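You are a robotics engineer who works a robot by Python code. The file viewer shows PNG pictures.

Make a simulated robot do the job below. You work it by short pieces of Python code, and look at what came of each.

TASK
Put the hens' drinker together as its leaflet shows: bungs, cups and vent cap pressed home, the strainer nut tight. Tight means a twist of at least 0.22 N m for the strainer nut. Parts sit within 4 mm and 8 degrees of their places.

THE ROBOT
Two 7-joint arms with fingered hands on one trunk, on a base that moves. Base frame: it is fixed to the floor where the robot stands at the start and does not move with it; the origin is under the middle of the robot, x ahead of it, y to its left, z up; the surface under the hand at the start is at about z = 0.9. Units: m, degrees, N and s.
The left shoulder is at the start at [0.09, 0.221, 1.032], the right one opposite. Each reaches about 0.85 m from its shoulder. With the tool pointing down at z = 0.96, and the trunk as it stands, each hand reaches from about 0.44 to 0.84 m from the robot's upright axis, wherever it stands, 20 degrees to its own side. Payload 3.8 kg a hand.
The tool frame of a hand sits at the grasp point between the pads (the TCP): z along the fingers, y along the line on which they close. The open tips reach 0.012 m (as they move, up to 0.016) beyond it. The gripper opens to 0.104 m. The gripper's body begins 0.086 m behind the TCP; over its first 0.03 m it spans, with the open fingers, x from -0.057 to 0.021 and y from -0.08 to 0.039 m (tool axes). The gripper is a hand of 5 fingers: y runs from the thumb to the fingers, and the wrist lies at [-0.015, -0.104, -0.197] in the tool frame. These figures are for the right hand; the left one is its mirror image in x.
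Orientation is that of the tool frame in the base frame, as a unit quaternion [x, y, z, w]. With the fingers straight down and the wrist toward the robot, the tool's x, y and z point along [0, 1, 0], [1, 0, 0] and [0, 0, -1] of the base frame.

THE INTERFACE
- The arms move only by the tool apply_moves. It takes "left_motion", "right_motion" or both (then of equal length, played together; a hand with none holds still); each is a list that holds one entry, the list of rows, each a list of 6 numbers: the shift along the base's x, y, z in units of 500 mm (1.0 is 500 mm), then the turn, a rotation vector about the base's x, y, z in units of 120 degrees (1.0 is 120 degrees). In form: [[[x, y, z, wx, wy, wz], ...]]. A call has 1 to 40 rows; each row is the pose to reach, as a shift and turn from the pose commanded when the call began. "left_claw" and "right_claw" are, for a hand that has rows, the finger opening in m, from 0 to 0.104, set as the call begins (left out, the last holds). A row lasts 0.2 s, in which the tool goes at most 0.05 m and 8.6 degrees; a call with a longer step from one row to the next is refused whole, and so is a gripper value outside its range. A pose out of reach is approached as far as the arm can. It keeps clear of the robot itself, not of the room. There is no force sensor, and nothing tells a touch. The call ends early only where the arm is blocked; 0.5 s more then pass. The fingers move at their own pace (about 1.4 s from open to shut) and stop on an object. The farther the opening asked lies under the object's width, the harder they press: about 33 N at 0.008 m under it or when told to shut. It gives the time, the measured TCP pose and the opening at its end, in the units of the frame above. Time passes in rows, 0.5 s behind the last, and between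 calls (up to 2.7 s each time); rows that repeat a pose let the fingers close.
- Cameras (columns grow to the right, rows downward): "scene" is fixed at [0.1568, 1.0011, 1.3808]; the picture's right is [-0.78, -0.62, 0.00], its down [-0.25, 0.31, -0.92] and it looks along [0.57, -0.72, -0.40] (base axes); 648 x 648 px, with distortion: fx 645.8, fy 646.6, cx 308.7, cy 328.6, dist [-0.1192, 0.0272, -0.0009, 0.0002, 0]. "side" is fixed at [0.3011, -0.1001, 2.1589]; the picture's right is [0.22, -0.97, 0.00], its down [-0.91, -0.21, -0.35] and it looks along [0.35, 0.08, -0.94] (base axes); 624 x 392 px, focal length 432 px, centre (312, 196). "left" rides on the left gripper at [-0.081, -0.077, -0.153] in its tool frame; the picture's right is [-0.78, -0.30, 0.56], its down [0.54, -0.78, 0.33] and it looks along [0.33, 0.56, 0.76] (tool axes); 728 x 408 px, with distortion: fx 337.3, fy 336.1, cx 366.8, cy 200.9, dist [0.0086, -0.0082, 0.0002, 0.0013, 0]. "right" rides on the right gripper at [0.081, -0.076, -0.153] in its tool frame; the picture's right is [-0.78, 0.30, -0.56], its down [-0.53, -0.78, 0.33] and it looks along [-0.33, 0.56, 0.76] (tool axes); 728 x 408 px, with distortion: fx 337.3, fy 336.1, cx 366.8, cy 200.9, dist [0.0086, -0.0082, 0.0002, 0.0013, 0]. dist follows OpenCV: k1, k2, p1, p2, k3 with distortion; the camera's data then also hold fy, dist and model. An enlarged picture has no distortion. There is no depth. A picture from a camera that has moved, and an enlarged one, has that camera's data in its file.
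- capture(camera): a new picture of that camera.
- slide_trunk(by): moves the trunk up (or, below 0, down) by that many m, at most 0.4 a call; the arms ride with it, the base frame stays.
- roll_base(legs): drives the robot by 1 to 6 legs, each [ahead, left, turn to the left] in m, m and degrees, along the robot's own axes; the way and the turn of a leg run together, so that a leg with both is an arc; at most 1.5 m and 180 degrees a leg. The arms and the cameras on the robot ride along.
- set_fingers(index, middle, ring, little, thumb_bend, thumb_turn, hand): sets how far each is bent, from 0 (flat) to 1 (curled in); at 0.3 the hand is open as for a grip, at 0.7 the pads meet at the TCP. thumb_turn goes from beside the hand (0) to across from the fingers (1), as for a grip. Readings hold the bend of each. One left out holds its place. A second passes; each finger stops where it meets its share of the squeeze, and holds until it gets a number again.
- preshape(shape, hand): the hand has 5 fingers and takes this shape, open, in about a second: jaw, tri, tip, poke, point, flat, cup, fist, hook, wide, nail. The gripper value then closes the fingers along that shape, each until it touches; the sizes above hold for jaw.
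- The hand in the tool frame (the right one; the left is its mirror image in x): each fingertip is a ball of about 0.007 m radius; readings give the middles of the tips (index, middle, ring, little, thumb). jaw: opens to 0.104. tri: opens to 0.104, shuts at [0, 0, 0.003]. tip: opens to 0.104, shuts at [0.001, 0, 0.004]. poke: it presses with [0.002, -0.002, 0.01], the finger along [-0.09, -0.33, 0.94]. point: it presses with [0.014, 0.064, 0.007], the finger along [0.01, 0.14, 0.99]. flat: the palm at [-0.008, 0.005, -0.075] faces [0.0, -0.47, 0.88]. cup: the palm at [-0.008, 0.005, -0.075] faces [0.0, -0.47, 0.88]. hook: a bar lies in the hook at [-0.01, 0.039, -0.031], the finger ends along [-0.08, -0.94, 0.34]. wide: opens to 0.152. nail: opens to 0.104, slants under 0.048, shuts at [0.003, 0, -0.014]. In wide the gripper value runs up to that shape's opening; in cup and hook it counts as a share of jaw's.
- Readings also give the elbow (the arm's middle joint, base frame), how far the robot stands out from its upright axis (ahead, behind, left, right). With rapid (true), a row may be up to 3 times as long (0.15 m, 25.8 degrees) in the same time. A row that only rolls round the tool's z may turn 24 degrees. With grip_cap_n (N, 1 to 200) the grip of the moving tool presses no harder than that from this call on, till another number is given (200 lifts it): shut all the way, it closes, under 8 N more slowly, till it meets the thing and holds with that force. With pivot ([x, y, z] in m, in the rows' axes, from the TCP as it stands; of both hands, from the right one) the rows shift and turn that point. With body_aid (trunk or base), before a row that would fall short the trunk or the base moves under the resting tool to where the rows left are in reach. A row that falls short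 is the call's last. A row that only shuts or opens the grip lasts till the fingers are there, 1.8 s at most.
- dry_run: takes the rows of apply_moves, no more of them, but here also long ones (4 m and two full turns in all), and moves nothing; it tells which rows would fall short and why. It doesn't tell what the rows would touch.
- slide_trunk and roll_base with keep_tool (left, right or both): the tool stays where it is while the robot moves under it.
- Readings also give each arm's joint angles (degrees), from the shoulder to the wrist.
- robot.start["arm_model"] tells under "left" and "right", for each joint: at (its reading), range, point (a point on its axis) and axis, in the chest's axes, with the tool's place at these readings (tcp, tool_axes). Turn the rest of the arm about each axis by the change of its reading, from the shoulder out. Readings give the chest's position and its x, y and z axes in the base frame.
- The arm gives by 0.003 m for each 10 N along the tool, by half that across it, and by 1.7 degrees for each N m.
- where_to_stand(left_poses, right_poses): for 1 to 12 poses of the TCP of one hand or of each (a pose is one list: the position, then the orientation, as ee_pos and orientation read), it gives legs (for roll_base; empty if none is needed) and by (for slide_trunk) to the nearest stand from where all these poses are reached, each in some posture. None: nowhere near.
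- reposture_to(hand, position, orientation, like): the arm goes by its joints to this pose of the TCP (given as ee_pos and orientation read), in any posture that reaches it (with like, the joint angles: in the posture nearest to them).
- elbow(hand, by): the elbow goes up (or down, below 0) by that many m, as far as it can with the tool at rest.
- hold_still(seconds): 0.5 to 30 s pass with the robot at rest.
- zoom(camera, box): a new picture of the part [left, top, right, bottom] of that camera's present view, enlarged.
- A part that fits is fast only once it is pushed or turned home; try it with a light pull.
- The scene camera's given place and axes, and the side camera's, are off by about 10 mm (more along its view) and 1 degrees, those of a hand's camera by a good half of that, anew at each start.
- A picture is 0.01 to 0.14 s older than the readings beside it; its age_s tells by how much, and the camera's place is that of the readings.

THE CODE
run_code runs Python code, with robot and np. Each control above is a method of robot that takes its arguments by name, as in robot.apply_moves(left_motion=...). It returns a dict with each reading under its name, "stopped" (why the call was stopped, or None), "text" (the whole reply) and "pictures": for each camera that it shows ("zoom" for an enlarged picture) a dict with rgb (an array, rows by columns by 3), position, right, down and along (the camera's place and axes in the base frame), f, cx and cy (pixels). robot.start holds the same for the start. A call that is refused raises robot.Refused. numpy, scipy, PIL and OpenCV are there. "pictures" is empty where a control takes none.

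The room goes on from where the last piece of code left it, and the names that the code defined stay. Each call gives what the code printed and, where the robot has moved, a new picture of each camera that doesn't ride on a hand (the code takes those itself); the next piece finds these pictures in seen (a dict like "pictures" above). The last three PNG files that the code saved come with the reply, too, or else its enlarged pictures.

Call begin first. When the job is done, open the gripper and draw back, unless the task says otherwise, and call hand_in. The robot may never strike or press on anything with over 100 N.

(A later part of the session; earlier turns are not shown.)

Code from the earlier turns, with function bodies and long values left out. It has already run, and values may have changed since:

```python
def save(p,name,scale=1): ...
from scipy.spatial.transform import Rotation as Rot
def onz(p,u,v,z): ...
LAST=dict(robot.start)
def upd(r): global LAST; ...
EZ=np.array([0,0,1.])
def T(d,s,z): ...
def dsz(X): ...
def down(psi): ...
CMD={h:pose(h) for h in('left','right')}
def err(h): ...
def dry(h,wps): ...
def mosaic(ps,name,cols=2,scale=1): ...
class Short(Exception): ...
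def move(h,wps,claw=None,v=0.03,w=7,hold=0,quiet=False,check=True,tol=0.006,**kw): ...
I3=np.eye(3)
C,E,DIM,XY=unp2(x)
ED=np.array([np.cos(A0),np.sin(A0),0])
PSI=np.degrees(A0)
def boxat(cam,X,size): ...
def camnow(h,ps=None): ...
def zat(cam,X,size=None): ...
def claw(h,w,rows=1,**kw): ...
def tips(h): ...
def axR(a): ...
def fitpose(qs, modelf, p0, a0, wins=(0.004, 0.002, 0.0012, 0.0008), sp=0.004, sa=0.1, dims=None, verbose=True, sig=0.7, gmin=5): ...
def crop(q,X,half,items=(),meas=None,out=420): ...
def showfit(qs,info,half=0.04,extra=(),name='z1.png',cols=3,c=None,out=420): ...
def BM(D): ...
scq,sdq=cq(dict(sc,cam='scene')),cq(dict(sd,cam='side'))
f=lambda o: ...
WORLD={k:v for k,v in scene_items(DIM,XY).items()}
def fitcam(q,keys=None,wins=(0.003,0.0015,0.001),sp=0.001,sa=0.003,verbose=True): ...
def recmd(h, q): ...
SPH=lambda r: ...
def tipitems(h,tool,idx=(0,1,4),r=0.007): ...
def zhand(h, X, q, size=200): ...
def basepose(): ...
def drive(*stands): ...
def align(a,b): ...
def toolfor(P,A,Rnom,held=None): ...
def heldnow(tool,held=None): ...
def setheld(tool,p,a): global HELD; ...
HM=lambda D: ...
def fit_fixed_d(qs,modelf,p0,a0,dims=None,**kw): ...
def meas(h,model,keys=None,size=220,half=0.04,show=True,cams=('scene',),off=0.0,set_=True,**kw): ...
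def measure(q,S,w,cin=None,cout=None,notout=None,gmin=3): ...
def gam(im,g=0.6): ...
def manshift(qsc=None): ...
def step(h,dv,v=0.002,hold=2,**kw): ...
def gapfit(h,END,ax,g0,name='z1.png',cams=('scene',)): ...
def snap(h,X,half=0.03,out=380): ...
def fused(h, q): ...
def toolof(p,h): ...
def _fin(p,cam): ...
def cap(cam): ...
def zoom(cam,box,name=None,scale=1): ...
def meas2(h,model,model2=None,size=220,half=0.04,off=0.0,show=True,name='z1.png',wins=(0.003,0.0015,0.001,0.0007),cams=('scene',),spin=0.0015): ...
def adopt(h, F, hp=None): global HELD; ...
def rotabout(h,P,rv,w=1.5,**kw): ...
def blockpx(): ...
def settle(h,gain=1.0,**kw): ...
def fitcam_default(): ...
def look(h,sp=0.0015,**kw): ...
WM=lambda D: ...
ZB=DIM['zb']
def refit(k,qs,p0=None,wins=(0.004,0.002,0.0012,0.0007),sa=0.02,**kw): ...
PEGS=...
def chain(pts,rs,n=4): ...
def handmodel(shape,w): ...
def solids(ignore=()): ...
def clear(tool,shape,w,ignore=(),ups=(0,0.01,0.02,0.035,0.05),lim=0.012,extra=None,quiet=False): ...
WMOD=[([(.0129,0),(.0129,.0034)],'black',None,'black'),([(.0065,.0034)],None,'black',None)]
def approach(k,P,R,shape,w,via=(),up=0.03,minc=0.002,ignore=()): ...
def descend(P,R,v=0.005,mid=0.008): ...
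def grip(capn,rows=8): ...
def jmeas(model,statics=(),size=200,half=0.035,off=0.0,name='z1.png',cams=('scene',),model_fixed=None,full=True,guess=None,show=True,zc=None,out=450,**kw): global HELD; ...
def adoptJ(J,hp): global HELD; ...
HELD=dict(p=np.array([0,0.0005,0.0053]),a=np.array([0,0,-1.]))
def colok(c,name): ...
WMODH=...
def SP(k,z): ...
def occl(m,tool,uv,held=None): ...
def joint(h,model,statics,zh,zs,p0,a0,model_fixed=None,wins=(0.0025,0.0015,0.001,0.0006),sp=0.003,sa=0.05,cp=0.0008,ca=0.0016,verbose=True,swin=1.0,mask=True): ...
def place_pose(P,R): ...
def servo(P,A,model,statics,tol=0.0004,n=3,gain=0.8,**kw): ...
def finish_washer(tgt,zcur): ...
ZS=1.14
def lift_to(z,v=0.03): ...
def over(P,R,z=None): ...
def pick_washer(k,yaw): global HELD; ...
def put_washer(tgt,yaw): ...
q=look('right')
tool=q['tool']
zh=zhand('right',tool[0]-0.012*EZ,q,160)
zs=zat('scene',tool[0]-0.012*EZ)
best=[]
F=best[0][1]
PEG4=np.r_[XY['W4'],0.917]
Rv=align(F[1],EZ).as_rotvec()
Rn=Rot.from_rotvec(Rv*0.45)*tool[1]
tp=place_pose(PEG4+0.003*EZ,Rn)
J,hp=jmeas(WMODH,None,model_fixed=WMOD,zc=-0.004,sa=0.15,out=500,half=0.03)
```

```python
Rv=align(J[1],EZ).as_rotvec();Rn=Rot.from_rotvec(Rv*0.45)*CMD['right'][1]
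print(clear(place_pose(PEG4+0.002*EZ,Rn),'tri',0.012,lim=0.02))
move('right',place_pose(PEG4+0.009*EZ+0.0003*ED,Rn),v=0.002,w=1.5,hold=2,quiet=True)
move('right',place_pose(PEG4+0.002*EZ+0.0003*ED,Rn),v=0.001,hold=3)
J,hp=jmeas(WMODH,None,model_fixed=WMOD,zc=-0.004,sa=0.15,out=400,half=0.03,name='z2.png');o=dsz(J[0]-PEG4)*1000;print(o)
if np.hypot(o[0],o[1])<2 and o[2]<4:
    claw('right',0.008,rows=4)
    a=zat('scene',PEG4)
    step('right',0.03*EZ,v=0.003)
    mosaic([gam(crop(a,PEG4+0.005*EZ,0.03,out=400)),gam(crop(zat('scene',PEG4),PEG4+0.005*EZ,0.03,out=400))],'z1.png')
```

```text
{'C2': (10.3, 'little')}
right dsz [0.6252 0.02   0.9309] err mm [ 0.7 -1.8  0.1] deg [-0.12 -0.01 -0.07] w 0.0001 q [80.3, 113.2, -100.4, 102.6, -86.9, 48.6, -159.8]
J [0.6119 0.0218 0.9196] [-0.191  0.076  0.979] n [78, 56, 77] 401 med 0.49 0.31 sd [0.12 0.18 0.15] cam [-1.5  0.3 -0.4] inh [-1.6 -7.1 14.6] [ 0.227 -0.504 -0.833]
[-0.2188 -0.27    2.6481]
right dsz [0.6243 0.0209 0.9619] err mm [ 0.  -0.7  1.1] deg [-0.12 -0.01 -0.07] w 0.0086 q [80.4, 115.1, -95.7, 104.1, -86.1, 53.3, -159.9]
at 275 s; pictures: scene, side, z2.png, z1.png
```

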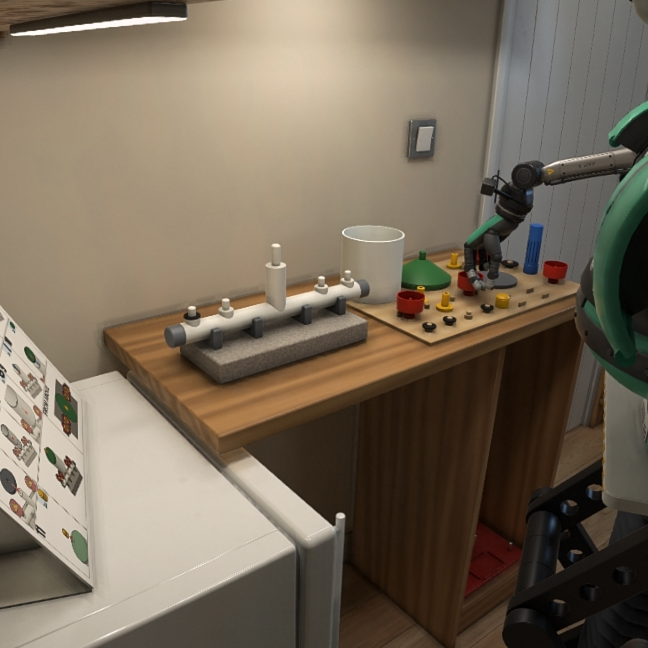

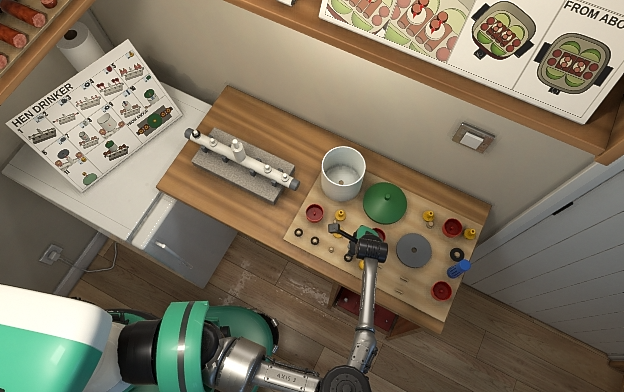

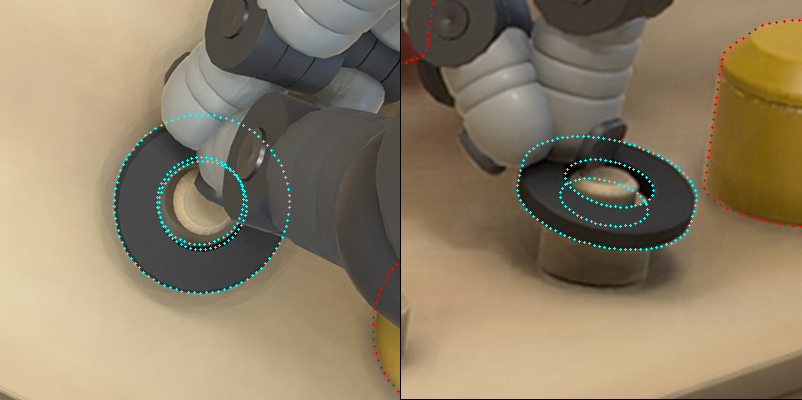

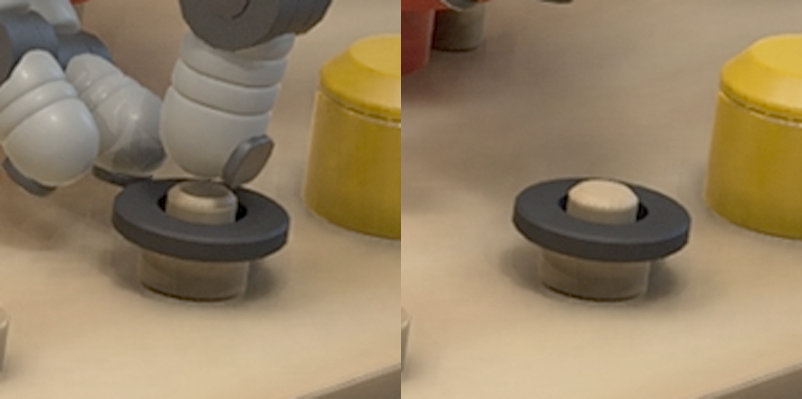

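```python
WORLD['W3']=(WMOD,PEG4.copy(),I3)
def tiltR(yaw,deg):
    R=down(PSI+yaw);return R*Rot.from_rotvec([np.radians(-deg),0,0])
print(tiltR(0,2.5).apply([[0,-0.018,0.0025],[0,0.015,0.0045]]))
def pick_washer(k,yaw,model=WMODH,mf=WMOD,w=0.038,via=True,zoff=0.0017+0.0030):
    global HELD
    R=tiltR(yaw,2.5);pw=WORLD[k][1]+zoff*EZ
    q=approach(k,pw,R,'tri',w,via=[lift_to(ZS),over(pw,R)] if via else [])
    F=refit(k,[zhand('right',WORLD[k][1],q,140),zat('scene',WORLD[k][1])],sp=np.array([0.002,0.002,0.0002]),sa=0.01,wins=(0.002,0.001,0.0006),verbose=False);pw=WORLD[k][1]+zoff*EZ
    q=descend(pw,R)
    for i in range(3):
        o=q['tool'][0]-pw
        if abs(o[2])<0.00055 and np.hypot(*o[:2])<0.0012: break
        step('right',-0.7*o,v=0.001,hold=3,quiet=True);q=look('right',verbose=False);print('off',(dsz(q['tool'][0]-pw)*1000).round(1))
    grip(5,rows=12)
    HELD=dict(p=np.array([0.0003,0.0005,zoff]),a=R.inv().apply(EZ));it=WORLD.pop(k)
    step('right',0.004*EZ,v=0.001,hold=5,quiet=True)
    J,hp=jmeas(model,model_fixed=mf,sa=0.08,name='z3.png',out=350)
    if J[1][2]<0.993: raise Short('tilted on peg')
    step('right',0.008*EZ,v=0.002,hold=5,quiet=True);HELD=hp
    J,hp=jmeas(model,model_fixed=mf,sa=0.08,name='z2.png',out=350);adoptJ(J,hp)
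    if LAST['right_gripper_width']<0.012 or J[1][2]<0.993: raise Short('bad grip')
    step('right',0.03*EZ,v=0.008,hold=2)
pick_washer('W3',10,via=False)
```

```text
[[-0.0173  0.0046 -0.0033]
 [ 0.0147 -0.0039 -0.0038]]
clear {}
cam n 326 med 0.3 tool dsz [0.6129 0.0215 0.9524] vs cmd mm [ 0.7 -0.5  0.7] deg [ 0.15  0.09 -0.28]
W3 moved [-0.  -0.5  0.1]
cam n 333 med 0.31 tool dsz [0.6109 0.0221 0.9296] vs cmd mm [-1.2  0.5 -0.3] deg [0.14 0.23 0.3 ]
cam n 304 med 0.31 tool dsz [0.6123 0.0212 0.9215] vs cmd mm [ 0.2 -0.4 -0.3] deg [-0.19 -0.14 -0.21]
at grasp, off mm [ 0.2 -0.4 -0.3]
width 0.0186 [[9.1, 15.8, 4.2], [-9.2, 15.0, 2.9], [0.3, -18.2, 2.6]]
J [0.6127 0.0218 0.9214] [0.003 0.036 0.999] n [90, 52, 55] 292 med 0.42 0.27 sd [0.21 0.31 0.19] cam [ 0.7 -0.8 -0.6] inh [0.4 0.  4.2] [ 0.031  0.054 -0.998]
J [0.6137 0.0212 0.9297] [-0.011  0.039  0.999] n [101, 42, 71] 299 med 0.43 0.29 sd [0.21 0.3  0.16] cam [0. 0. 0.] inh [0.2 0.2 4.4] [ 0.036  0.04  -0.999]
right dsz [0.6134 0.02   0.9651] err mm [-0.1 -0.9  0.9] deg [-0.01  0.04 -0.09] w 0.0189 q [82.2, 129.4, -102.7, 122.2, -112.3, 31.2, -155.5]
at 290 s; pictures: scene, side, z3.png, z2.png
```

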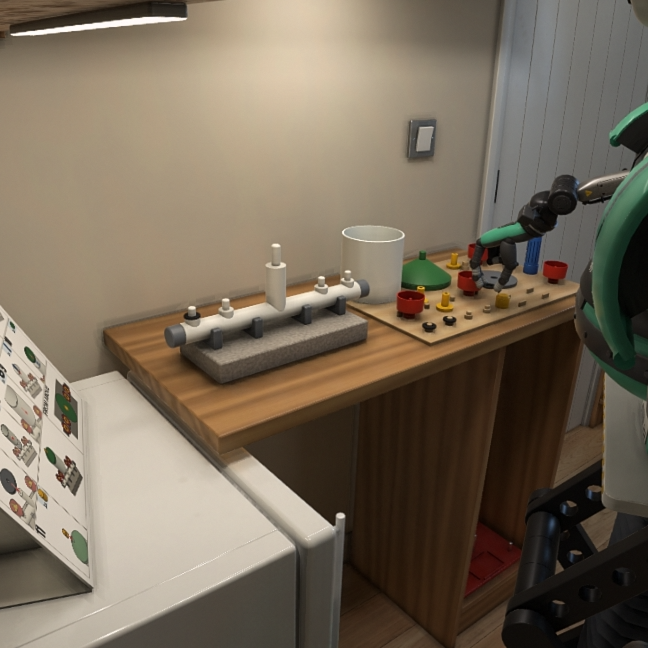

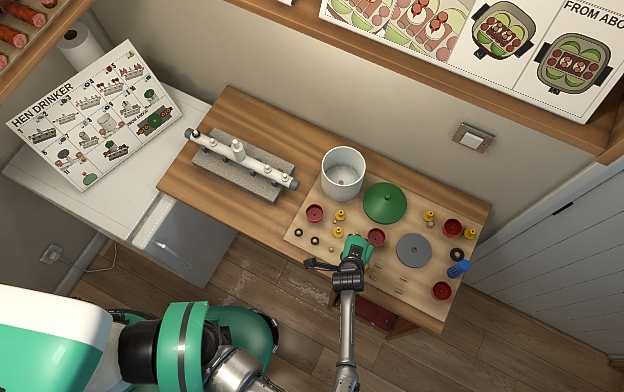

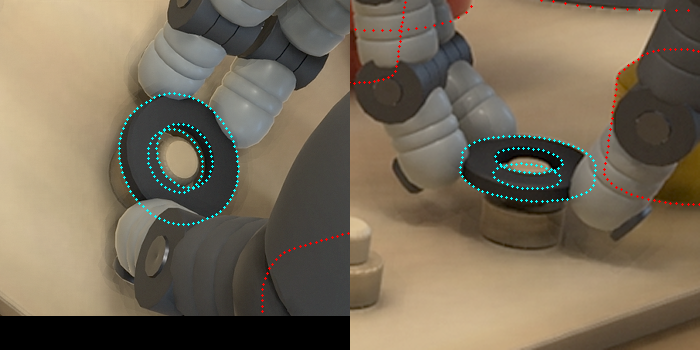

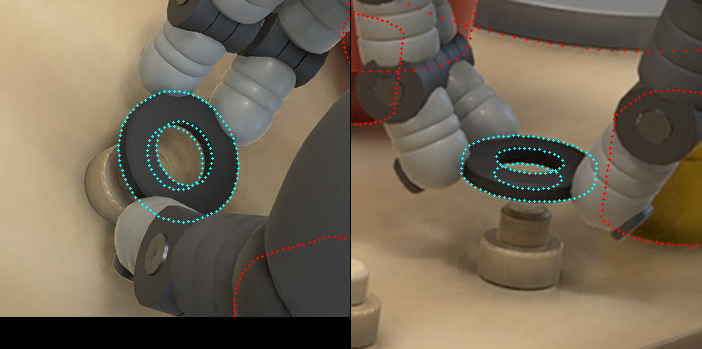

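```python
def put_washer(tgt,yaw):
    Rn=down(PSI+yaw)
    tp=toolfor(SP(tgt,1.0145),EZ,Rn);print(clear(toolfor(SP(tgt,0.9965),EZ,Rn),'tri',0.038,[tgt]))
    move('right',[lift_to(ZS),over(*tp),(tp[0]+0.025*EZ,tp[1])],v=0.02,hold=1,quiet=True)
    move('right',(tp[0]+0.002*EZ,tp[1]),v=0.005,hold=3,quiet=True)
    if LAST['right_gripper_width']<0.012: raise Short('lost')
    st=[k for k in WORLD if k!='PE']
    J,e=servo(SP(tgt,1.0138),EZ,WMODH,st,model_fixed=WMOD,zc=-0.01,sa=0.02,show=False,tol=0.0005,n=4,wins=(0.0035,0.002,0.001,0.0006))
    o=J[0]-SP(tgt,1.0138);o[2]=0
    if e>0.0013: raise Short('not centred')
    step('right',-0.6*o-(J[0][2]-1.0058)*EZ,v=0.001,hold=3,tol=0.005,quiet=True)
    J,hp=jmeas(WMODH,st,model_fixed=WMOD,zc=-0.005,sa=0.08,name='z3.png',out=350);o=dsz(J[0]-SP(tgt,1.011))*1000;print('threaded?',o)
    if o[2]>-3 or np.hypot(o[0],o[1])>1.2 or J[1][2]<0.99: raise Short('not threaded')
    save({'rgb':finish_washer(tgt,J[0][2])},'z1.png')
put_washer('S2',15)
```

```text
{'P': (11.9, 'index')}
J [0.7272 0.5434 1.0158] [ 0.008 -0.024  1.   ] n [143, 57, 54] 282 med 0.66 0.56 sd [0.18 0.17 0.16] cam [ 0.4  1.7 -0.8] inh [0.2 0.7 3.8] [ 0.017  0.041 -0.999]
   offset mm [1.05 0.56 1.99] tilt 1.4
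J [0.727  0.5426 1.0139] [ 0.013 -0.035  0.999] n [139, 53, 51] 272 med 0.82 0.52 sd [0.18 0.18 0.16] cam [ 0.9  0.4 -0. ] inh [0.2 0.7 3.9] [ 0.006  0.042 -0.999]
   offset mm [ 0.82 -0.26  0.07] tilt 2.1
J [0.726  0.5439 1.0146] [ 0.016 -0.043  0.999] n [133, 54, 49] 275 med 0.55 0.63 sd [0.18 0.18 0.16] cam [ 1.   1.  -0.9] inh [0.7 0.6 3.9] [-0.005  0.045 -0.999]
   offset mm [-0.24  1.06  0.85] tilt 2.6
J [0.7255 0.5431 1.0141] [ 0.019 -0.05   0.999] n [138, 51, 52] 269 med 0.66 0.63 sd [0.18 0.19 0.16] cam [1.9 0.1 0.9] inh [0.7 0.6 4. ] [-0.011  0.046 -0.999]
   offset mm [-0.7   0.23  0.34] tilt 3.1
J [0.726  0.5423 1.0054] [ 0.018 -0.043  0.999] n [145, 62, 42] 233 med 0.5 0.65 sd [0.19 0.21 0.18] cam [-0.3 -0.3 -1.2] inh [0.6 0.4 4.3] [-0.004  0.047 -0.999]
threaded? [-0.1739 -0.5343 -5.6385]
fit dsz [0.7262 0.5428 0.9948] axis [-0.0066  0.0072  1.    ] n [66] med 0.23 sd mm [0.37 0.36 0.22] deg [0.6 0.6] {}
S2 washer off [-0.  -0.   0.3]
at 311 s; pictures: scene, side, z3.png, z1.png
```

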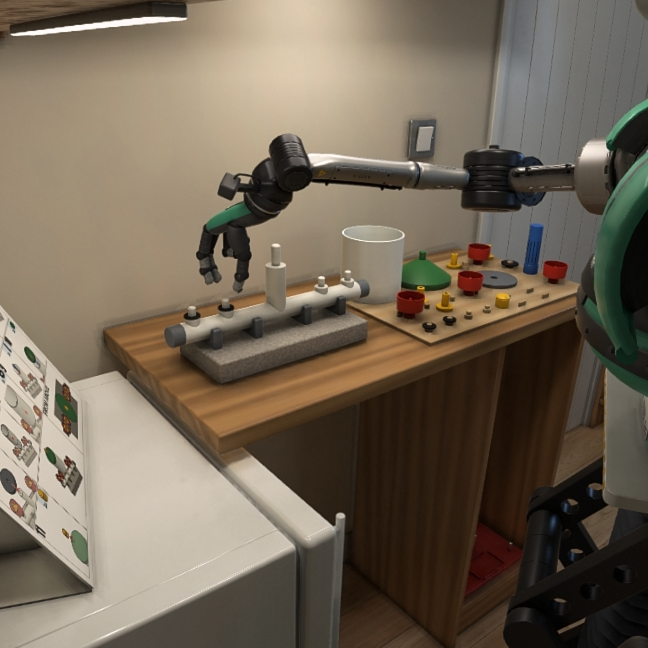

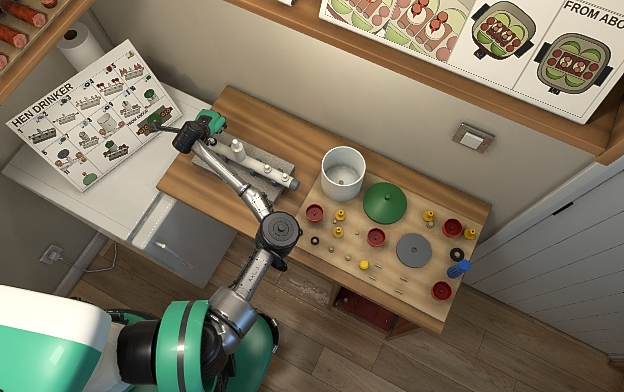

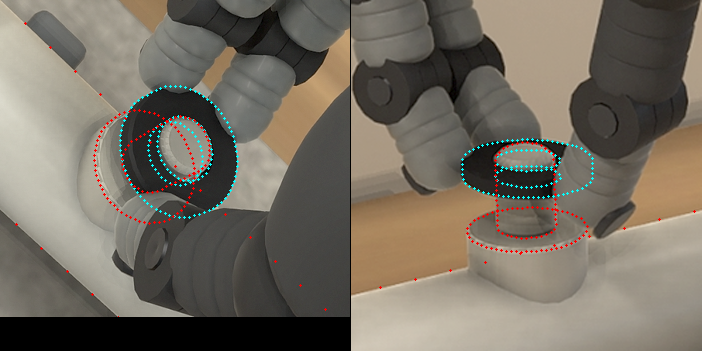

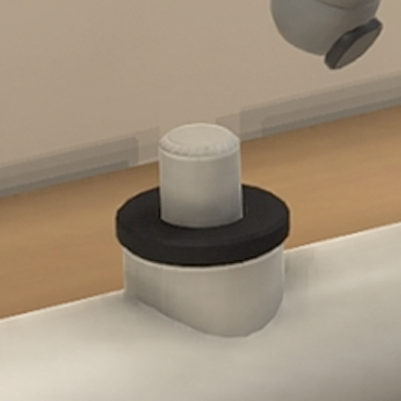

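```python
pick_washer('W2',-12);put_washer('S3',10)
```

```text
clear {}
cam n 266 med 0.36 tool dsz [0.6119 0.1318 0.9512] vs cmd mm [-0.5 -0.3 -0.7] deg [-0.38  0.12 -0.11]
W2 moved [-0.1 -0.2 -0.1]
cam n 308 med 0.35 tool dsz [0.6122 0.1318 0.9303] vs cmd mm [-0.1 -0.1  0.5] deg [ 0.04 -0.16 -0.04]
cam n 312 med 0.32 tool dsz [0.6129 0.1317 0.922 ] vs cmd mm [ 0.5 -0.2  0.2] deg [ 0.09 -0.17 -0.02]
at grasp, off mm [ 0.5 -0.2  0.2]
width 0.0168 [[8.3, 14.0, 3.6], [-8.2, 16.2, 4.0], [0.1, -18.6, 3.4]]
J [0.6124 0.1312 0.9216] [0.025 0.003 1.   ] n [73, 37, 36] 262 med 0.53 0.32 sd [0.18 0.27 0.22] cam [-0.7  0.7 -1.1] inh [-0.5 -0.7  4.2] [ 0.009  0.07  -0.998]
J [0.6124 0.1312 0.9293] [0.014 0.01  1.   ] n [88, 36, 50] 274 med 0.62 0.35 sd [0.17 0.26 0.19] cam [ 0.9  1.5 -1.2] inh [-0.5 -0.7  4.1] [ 0.013  0.058 -0.998]
right dsz [0.6125 0.1333 0.9622] err mm [-0.1  1.8 -1.3] deg [ 0.14 -0.02  0.07] w 0.0164 q [63.5, 111.8, -86.7, 136.0, -144.7, 58.2, -89.5]
{'P': (11.9, 'thumb')}
Traceback (most recent call last):
  File "code73", line 2, in <module>
    pick_washer('W2',-12);put_washer('S3',10)
                          ~~~~~~~~~~^^^^^^^^^
  File "code72", line 7, in put_washer
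    if LAST['right_gripper_width']<0.012: raise Short('lost')
                                          ^^^^^^^^^^^^^^^^^^^
Short: lost
at 338 s; pictures: scene, side, z3.png, z2.png
```

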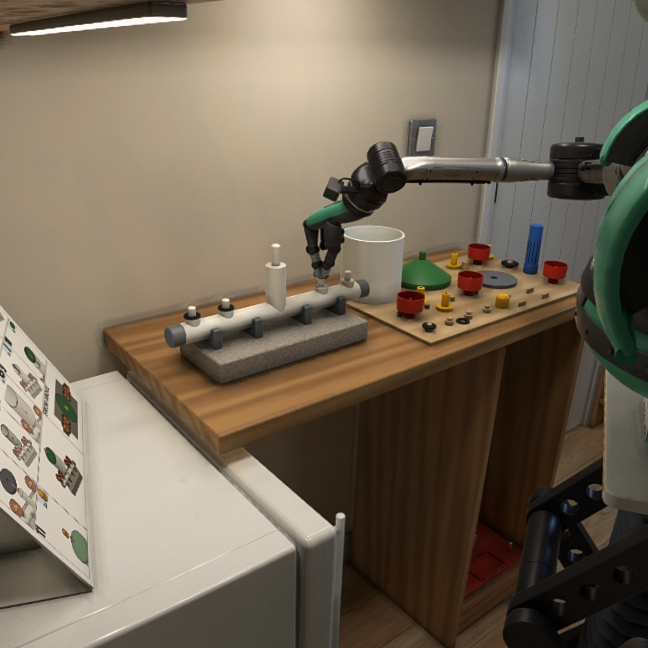

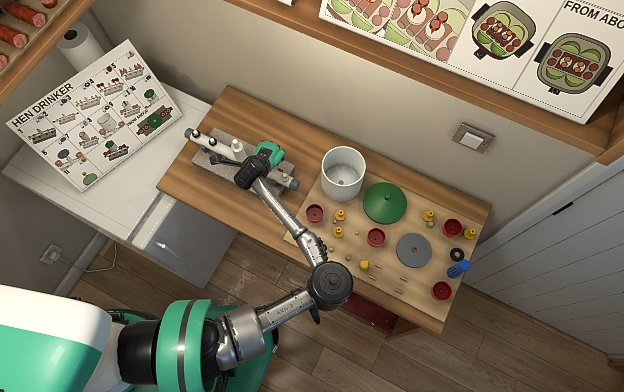

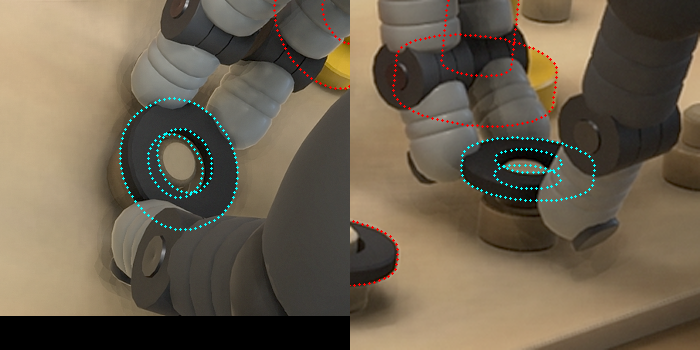

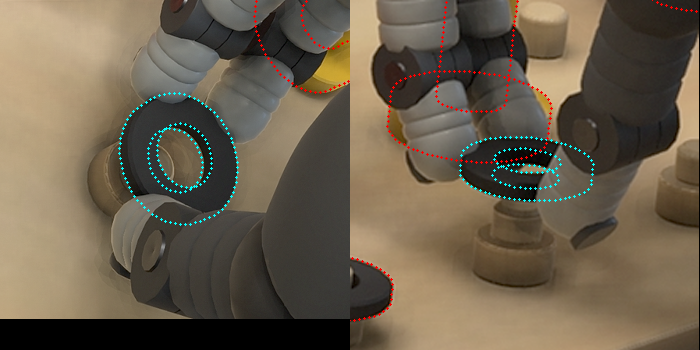

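```python
print(err('right'))
step('right',0.03*EZ,v=0.006,quiet=True);move('right',lift_to(ZS),claw=0.038)
p0=onz(scq,463,320,ZB+0.002);print(dsz(p0))
p0[2]=ZB;R=down(PSI)
move('right',[over(p0,R),(p0+0.075*EZ,R)],hold=2);q=settle('right')
WORLD['W2']=(WMOD,p0,I3)
qs=[zhand('right',p0,q,200),zat('scene',p0)]
F=refit('W2',qs,sp=np.array([0.008,0.008,0.002]),sa=0.1,wins=(0.006,0.003,0.0015,0.0007))
showfit(qs,F[2],0.05,out=450);
```

```text
(array([-0.9224, -0.0149,  1.3144]), array([0.069 , 0.6096, 0.0125]))
right dsz [0.7253 0.3511 1.1408] err mm [-1.2  0.1  0.8] deg [0.07 0.61 0.01] w 0.0359 q [75.5, 66.6, -57.7, 107.9, -124.4, 85.0, -124.5]
[0.6076 0.0982 0.9111]
right dsz [0.6058 0.0998 0.983 ] err mm [-1.4  2.  -1.1] deg [0.18 0.14 0.49] w 0.037 q [71.1, 121.8, -90.6, 133.3, -129.2, 44.9, -118.5]
cam n 230 med 0.3 tool dsz [0.6057 0.0989 0.9818] vs cmd mm [-1.9  0.7 -2.3] deg [0.14 0.28 0.5 ]
fit dsz [0.6047 0.1018 0.9091] axis [0.0022 0.0023 1.    ] n [157, 92] med 0.4 sd mm [0.07 0.08 0.09] deg [0.5 0.5] {}
W2 moved [-2.9  3.6 -0. ]
at 345 s; pictures: scene, side, z1.png
```

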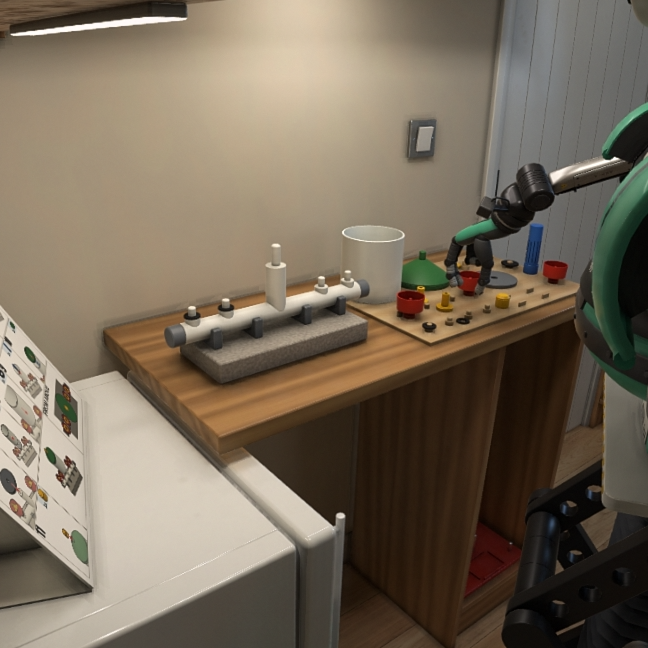

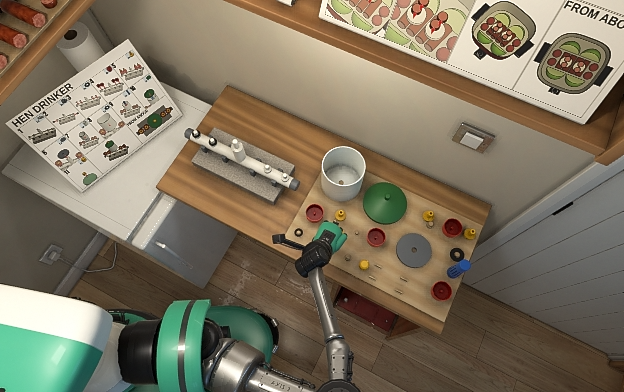

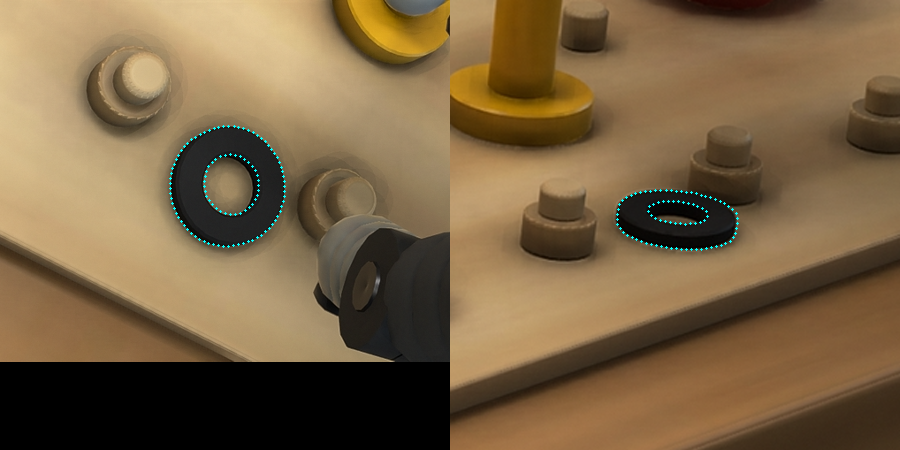

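```python
for s_ in(0.1872,0.1321,0.0771,0.0221): PEGS.append((T(0.6124,s_,0.92),.0085,.0135))
step('right',0.03*EZ,v=0.01,quiet=True)
upd(robot.preshape(shape='nail',hand='right'));claw('right',0.037,rows=4);t=tips('right');print(t*1000)
pw=WORLD['W2'][1];R=down(PSI+5);mid=(t[0]+t[4])/2
def nailpose(h): return (pw+h*EZ-R.apply(mid),R)   # h: height of the tips' middles over the board
move('right',nailpose(0.04),v=0.01,hold=3);q=settle('right')
move('right',nailpose(0.016),v=0.004,hold=4);q=settle('right')
c=pw+0.012*EZ
mosaic([gam(crop(zhand('right',c,q,260),c,0.045,tipitems('right',q['tool'],(0,4)),out=600)),gam(crop(zat('scene',c),c,0.045,tipitems('right',q['tool'],(0,4)),out=600))],'z1.png')
```

```text
[[  2.   26.1 -13.9]
 [ -9.2  -4.5 -46.6]
 [-24.9  -6.8 -54.5]
 [-36.3  -8.1 -61.7]
 [  1.6 -25.9 -15.3]]
right dsz [0.6064 0.1    0.9366] err mm [ 1.6 -0.4  2.1] deg [-0.    0.   -0.26] w 0.0374 q [70.6, 118.0, -98.5, 129.6, -138.5, 37.8, -115.8]
cam n 261 med 0.32 tool dsz [0.6061 0.0996 0.9348] vs cmd mm [ 1.3 -0.4  0.3] deg [-0.13 -0.03 -0.25]
right dsz [0.6052 0.1006 0.9124] err mm [0.6 0.5 1.9] deg [-0.    0.   -0.26] w 0.0374 q [70.9, 115.5, -102.8, 128.0, -144.9, 36.4, -110.6]
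cam n 267 med 0.39 tool dsz [0.6043 0.1006 0.9113] vs cmd mm [-0.5  0.6  0.8] deg [-0.06 -0.04 -0.26]
at 353 s; pictures: scene, side, z1.png
```

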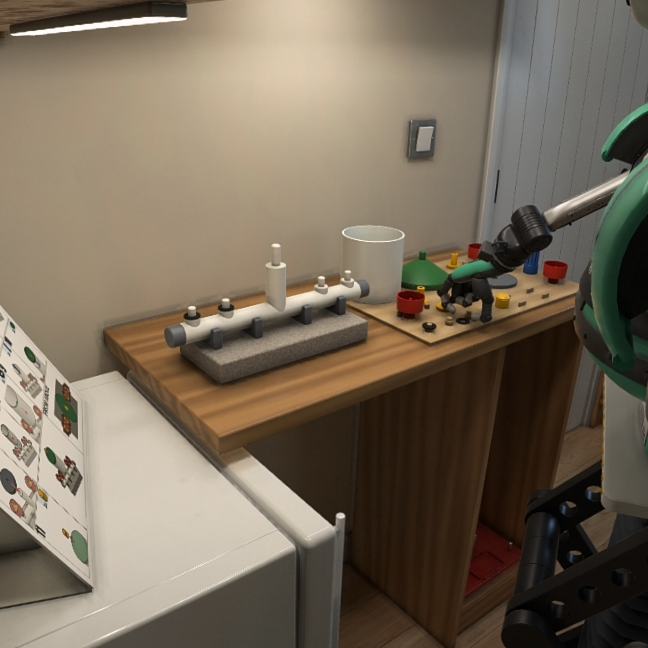

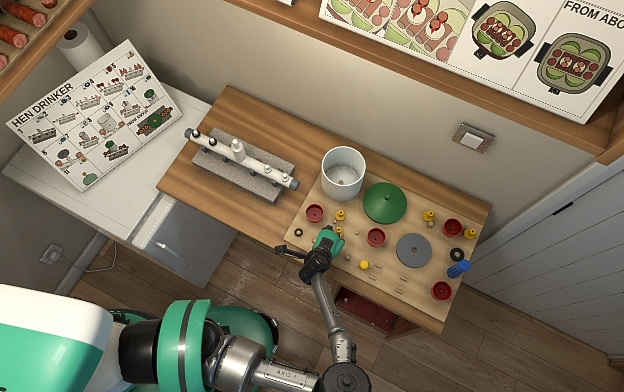

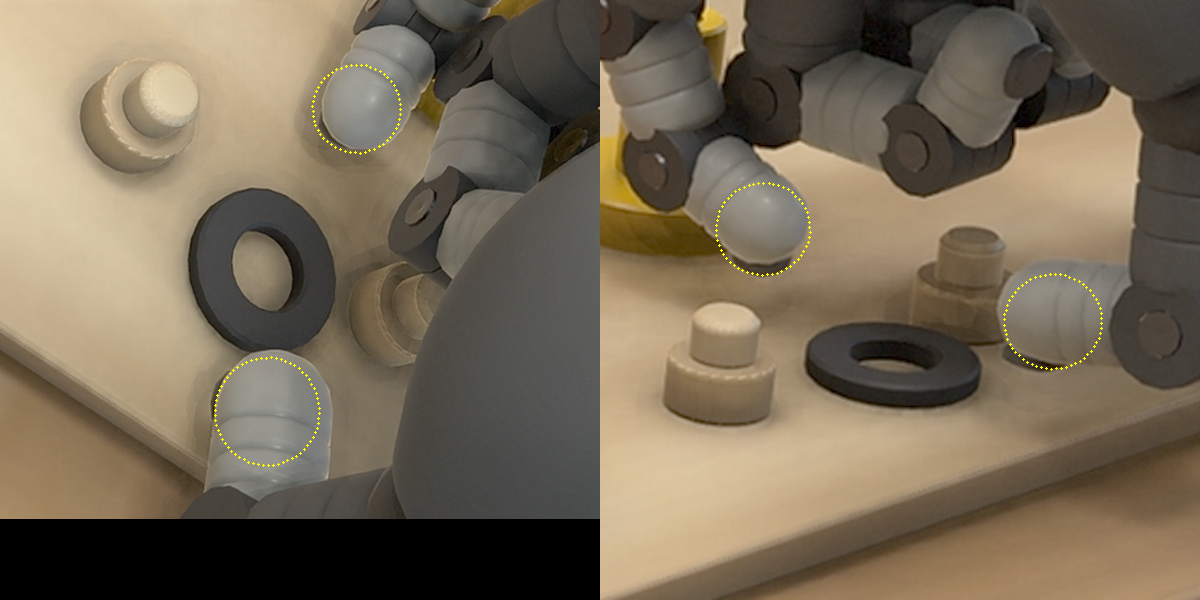

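```python
move('right',nailpose(0.0055),v=0.002,hold=3);q=look('right')
a=gam(crop(zat('scene',c),c,0.04,out=450))
grip(5,rows=10)
b=gam(crop(zat('scene',c),c,0.04,out=450))
step('right',0.024*EZ,v=0.008,hold=4);print(LAST['right_gripper_width'])
it=WORLD.pop('W2');HELD=dict(p=np.array([0.002,0,-0.0075]),a=np.array([0,0,-1.]))
J,hp=jmeas(WMODH,model_fixed=WMOD,sa=0.2,sp=0.005,wins=(0.005,0.003,0.0015,0.001,0.0006),name='z2.png');adoptJ(J,hp)
mosaic([a,b],'z1.png')
```

```text
right dsz [0.6052 0.0996 0.9012] err mm [ 0.3 -0.4  1.2] deg [-0.18 -0.15  0.22] w 0.0374 q [70.9, 114.3, -104.5, 126.6, -147.2, 35.2, -109.1]
cam n 268 med 0.36 tool dsz [0.6052 0.0998 0.9008] vs cmd mm [ 0.4 -0.1  0.8] deg [-0.08 -0.1   0.23]
width 0.0179 [[3.3, 16.2, -13.0], [-9.1, -3.1, -56.6], [1.4, -18.9, -14.3]]
right dsz [0.6057 0.0989 0.9261] err mm [ 0.6 -1.2  2.1] deg [0.26 0.22 0.22] w 0.0181 q [69.0, 117.1, -99.2, 128.7, -140.2, 36.0, -114.2]
0.0181
J [0.6039 0.101  0.9314] [-0.003  0.048  0.999] n [81, 37, 70] 177 med 0.47 0.31 sd [0.21 0.32 0.17] cam [ 0.3  1.2 -1.8] inh [ 1.7 -0.4 -7.1] [ 0.051 -0.004 -0.999]
at 360 s; pictures: scene, side, z2.png, z1.png
```

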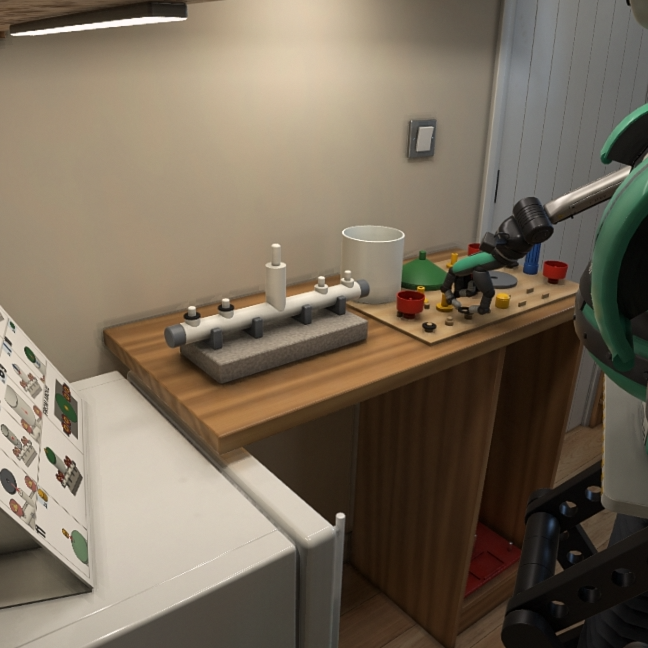

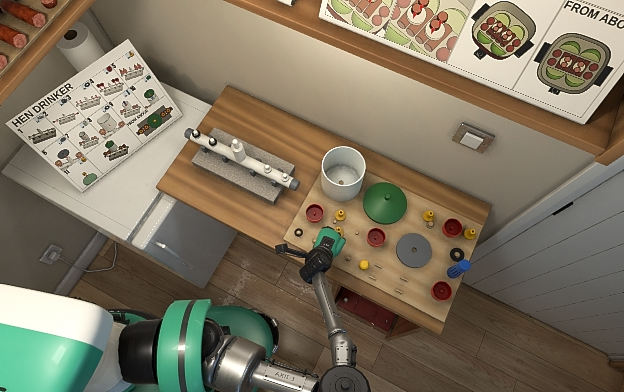

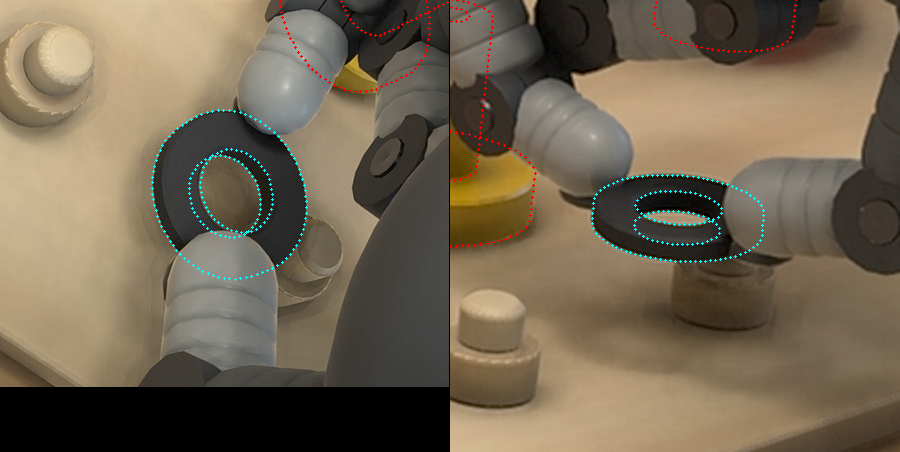

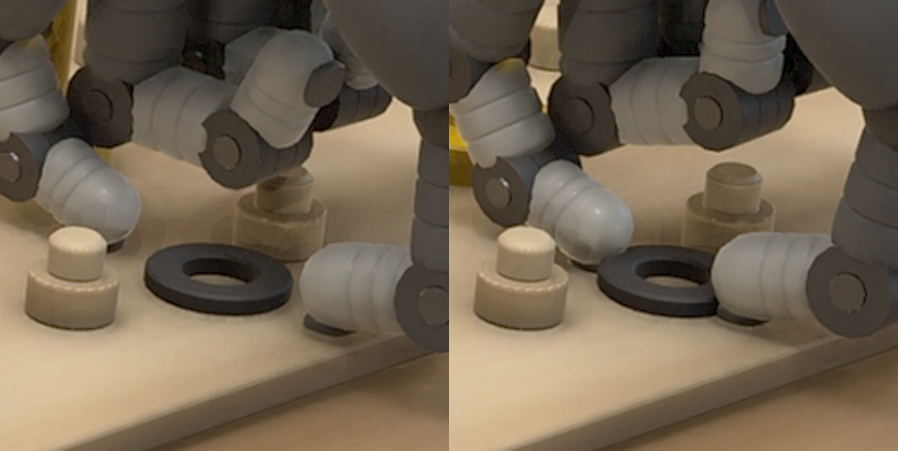

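```python
def put_washer(tgt,yaw,zs=1.06,rel=0.9985):
    Rn=down(PSI+yaw)
    tp=toolfor(SP(tgt,1.0145),EZ,Rn);p,R=CMD['right'];c=dsz(p);t=dsz(tp[0])
    move('right',[lift_to(zs),(T(c[0],t[1],zs),tp[1]),over(*tp,zs),(tp[0]+0.025*EZ,tp[1])],v=0.015,w=4,hold=1,quiet=True)
    if LAST['right_gripper_width']<0.012: raise Short('lost')
    move('right',(tp[0]+0.002*EZ,tp[1]),v=0.005,hold=5,quiet=True)
    st=[k for k in WORLD if k!='PE']
    J,e=servo(SP(tgt,1.0138),EZ,WMODH,st,model_fixed=WMOD,zc=-0.01,sa=0.02,show=False,tol=0.0006,n=4,gain=0.6,wins=(0.0035,0.002,0.001,0.0006))
    o=J[0]-SP(tgt,1.0138);o[2]=0
    if e>0.0013: raise Short('not centred')
    step('right',-0.6*o-(J[0][2]-1.0058)*EZ,v=0.001,hold=3,tol=0.005,quiet=True)
    J,hp=jmeas(WMODH,st,model_fixed=WMOD,zc=-0.005,sa=0.08,name='z3.png',out=350);o=dsz(J[0]-SP(tgt,1.011))*1000;print('threaded?',o)
    if o[2]>-3 or np.hypot(o[0],o[1])>1.2 or J[1][2]<0.99: raise Short('not threaded')
    save({'rgb':finish_washer(tgt,J[0][2]-(rel-0.9965))},'z1.png')
put_washer('S3',5)
```

```text
J [0.7278 0.3506 1.0154] [-0.017  0.037  0.999] n [124, 55, 54] 300 med 0.85 0.59 sd [0.17 0.21 0.18] cam [ 0.9  1.3 -1.5] inh [ 1.4 -0.5 -6.8] [ 0.09  -0.014 -0.996]
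   offset mm [ 1.6  -0.14  1.61] tilt 2.3
J [0.7262 0.3508 1.0142] [-0.017  0.058  0.998] n [112, 51, 54] 283 med 0.57 0.63 sd [0.18 0.21 0.19] cam [ 2.5  0.4 -2.2] inh [ 1.6 -0.8 -7.3] [ 0.112 -0.013 -0.994]
   offset mm [0.04 0.05 0.39] tilt 3.5
J [0.727  0.3507 1.0063] [-0.012  0.117  0.993] n [133, 63, 67] 237 med 0.63 0.51 sd [0.17 0.2  0.14] cam [ 1.8  0.5 -0.4] inh [ 1.5 -0.6 -7.2] [ 0.168 -0.001 -0.986]
threaded? [ 0.7546 -0.0341 -4.6682]
fit dsz [0.7262 0.3507 0.9951] axis [-0.0159  0.0127  0.9998] n [59] med 0.21 sd mm [0.31 0.41 0.2 ] deg [0.6 0.6] {}
S3 washer off [-0.  -0.1  0.6]
at 378 s; pictures: scene, side, z3.png, z1.png
```

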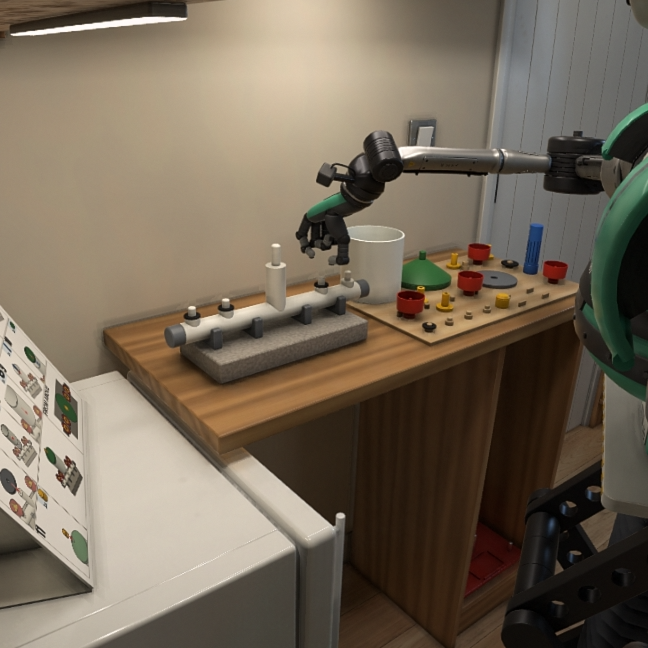

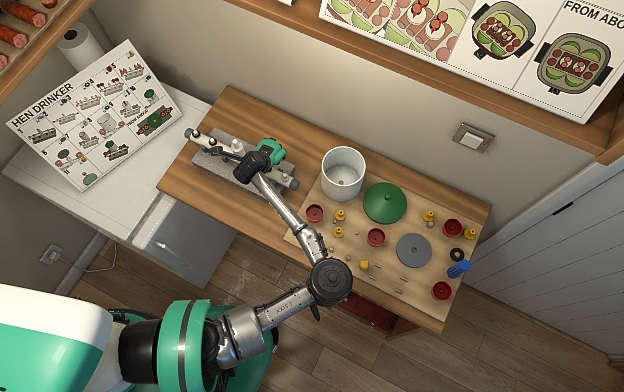

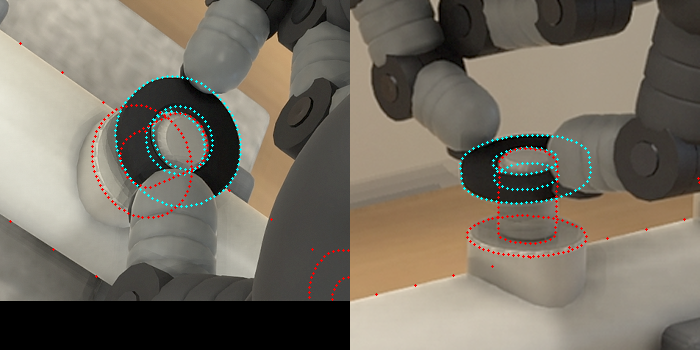

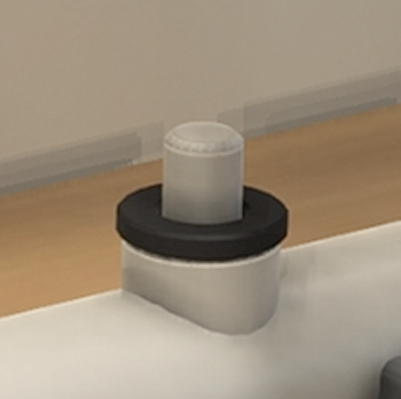

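```python
_hm=handmodel
def handmodel(shape,w):
    if shape!='nail': return _hm(shape,w)
    o=_hm('tip',w);yt=w/2+0.007
    o['index']=np.array(chain([(0.002,yt,-0.014),(0.002,yt+0.015,-0.024),(0.002,yt+0.024,-0.048),(0.008,0.033,-0.082)],[.007,.008,.0085,.0095]))
    o['thumb']=np.array(chain([(0.002,-yt,-0.015),(0.002,-yt-0.024,-0.016),(0,-yt-0.026,-0.046),(0,-0.04,-0.09)],[.0075,.0085,.011,.016]))
    return o
def pick_nail(k,yaw,w,model=WMODH,mf=WMOD,via=None,h=0.0068,check=True):
    global HELD
    R=down(PSI+yaw);mid=np.array([0.002,0,-0.0143]);P=WORLD[k][1]+h*EZ-R.apply(mid)
    q=approach(k,P,R,'nail',w,via=via if via is not None else [lift_to(1.08),over(P,R,1.08)])
    F=refit(k,[zhand('right',WORLD[k][1],q,160),zat('scene',WORLD[k][1])],sp=np.array([0.002,0.002,0.0002]),sa=0.01,wins=(0.002,0.001,0.0006),verbose=False)
    t=tips('right');print(t[[0,4]]*1000);P=WORLD[k][1]+h*EZ-R.apply(mid)
    q=descend(P,R)
    for i in range(3):
        o=q['tool'][0]-P
        if abs(o[2])<0.0006 and np.hypot(*o[:2])<0.0009: break
        step('right',-0.7*o,v=0.001,hold=3,quiet=True);q=look('right',verbose=False);print('off',(dsz(q['tool'][0]-P)*1000).round(1))
    grip(5,rows=10)
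    HELD=dict(p=np.array([0.002,0,-0.0075]),a=np.array([0,0,-1.]));it=WORLD.pop(k)
    step('right',0.010*EZ,v=0.002,hold=3,quiet=True)
    J,hp=jmeas(model,model_fixed=mf,sa=0.1,name='z2.png',out=350);adoptJ(J,hp)
    if LAST['right_gripper_width']<0.012 or J[1][2]<0.985: raise Short('bad grip')
for yaw in(-50,-60,-70,-80):
    R=down(PSI+yaw);P=WORLD['W1'][1]+0.0068*EZ-R.apply([0.002,0,-0.0143]);print(yaw,clear((P,R),'nail',0.037,['W1']),dry('right',[lift_to(1.08),over(P,R,1.08),(P,R)])[:150].split('\n')[0])
```

```text
-50 {'C1': (9.0, 'index'), 'peg5': (9.5, 'thumb')} every row is in reach
-60 {'peg5': (9.5, 'thumb')} every row is in reach
-70 {'peg5': (9.5, 'thumb'), 'peg6': (9.5, 'index')} every row is in reach
-80 {'peg5': (9.6, 'thumb'), 'peg6': (5.9, 'index')} every row is in reach
at 378 s; pictures: scene, side
```

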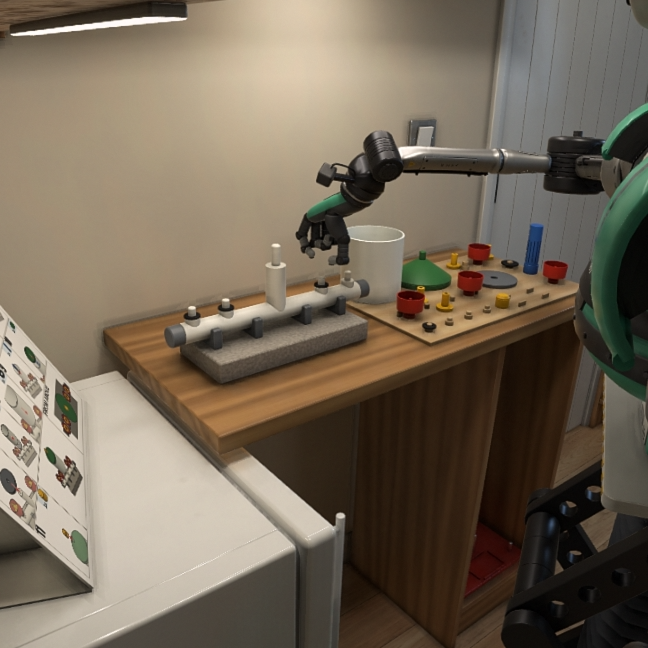

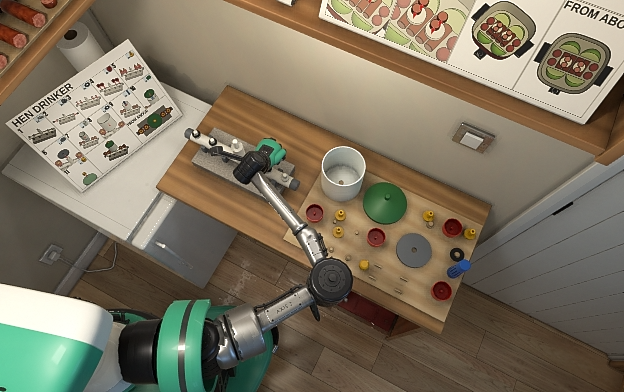

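```python
R=down(PSI-60);P=WORLD['W1'][1]
pick_nail('W1',-60,0.037,via=[lift_to(1.07),(T(0.61,0.33,1.07),down(PSI)),over(P,R,1.07)])
```

```text
clear {'peg5': (9.5, 'thumb')}
cam n 441 med 0.46 tool dsz [0.6104 0.1872 0.9413] vs cmd mm [-0.5  1.   1.6] deg [-0.17  0.02 -0.22]
W1 moved [-0.2  0.   0.1]
[[  1.9  26.1 -14.2]
 [  0.9 -26.2 -15.7]]
cam n 362 med 0.46 tool dsz [0.6112 0.1862 0.9188] vs cmd mm [0.5 0.  1. ] deg [-0.12  0.04 -0.23]
cam n 328 med 0.4 tool dsz [0.6108 0.186  0.9095] vs cmd mm [ 0.1 -0.2 -0.3] deg [-0.14 -0.01  0.3 ]
at grasp, off mm [ 0.1 -0.2 -0.3]
width 0.0178 [[3.5, 16.5, -13.6], [-8.3, -3.6, -56.6], [3.2, -19.0, -13.2]]
J [0.6127 0.1883 0.926 ] [ 0.02  -0.055  0.998] n [70, 38, 32] 402 med 0.36 0.39 sd [0.19 0.33 0.29] cam [ 0.9 -0.1 -0.3] inh [ 3.2 -0.9 -7. ] [-0.012  0.059 -0.998]
at 393 s; pictures: scene, side, z2.png
```

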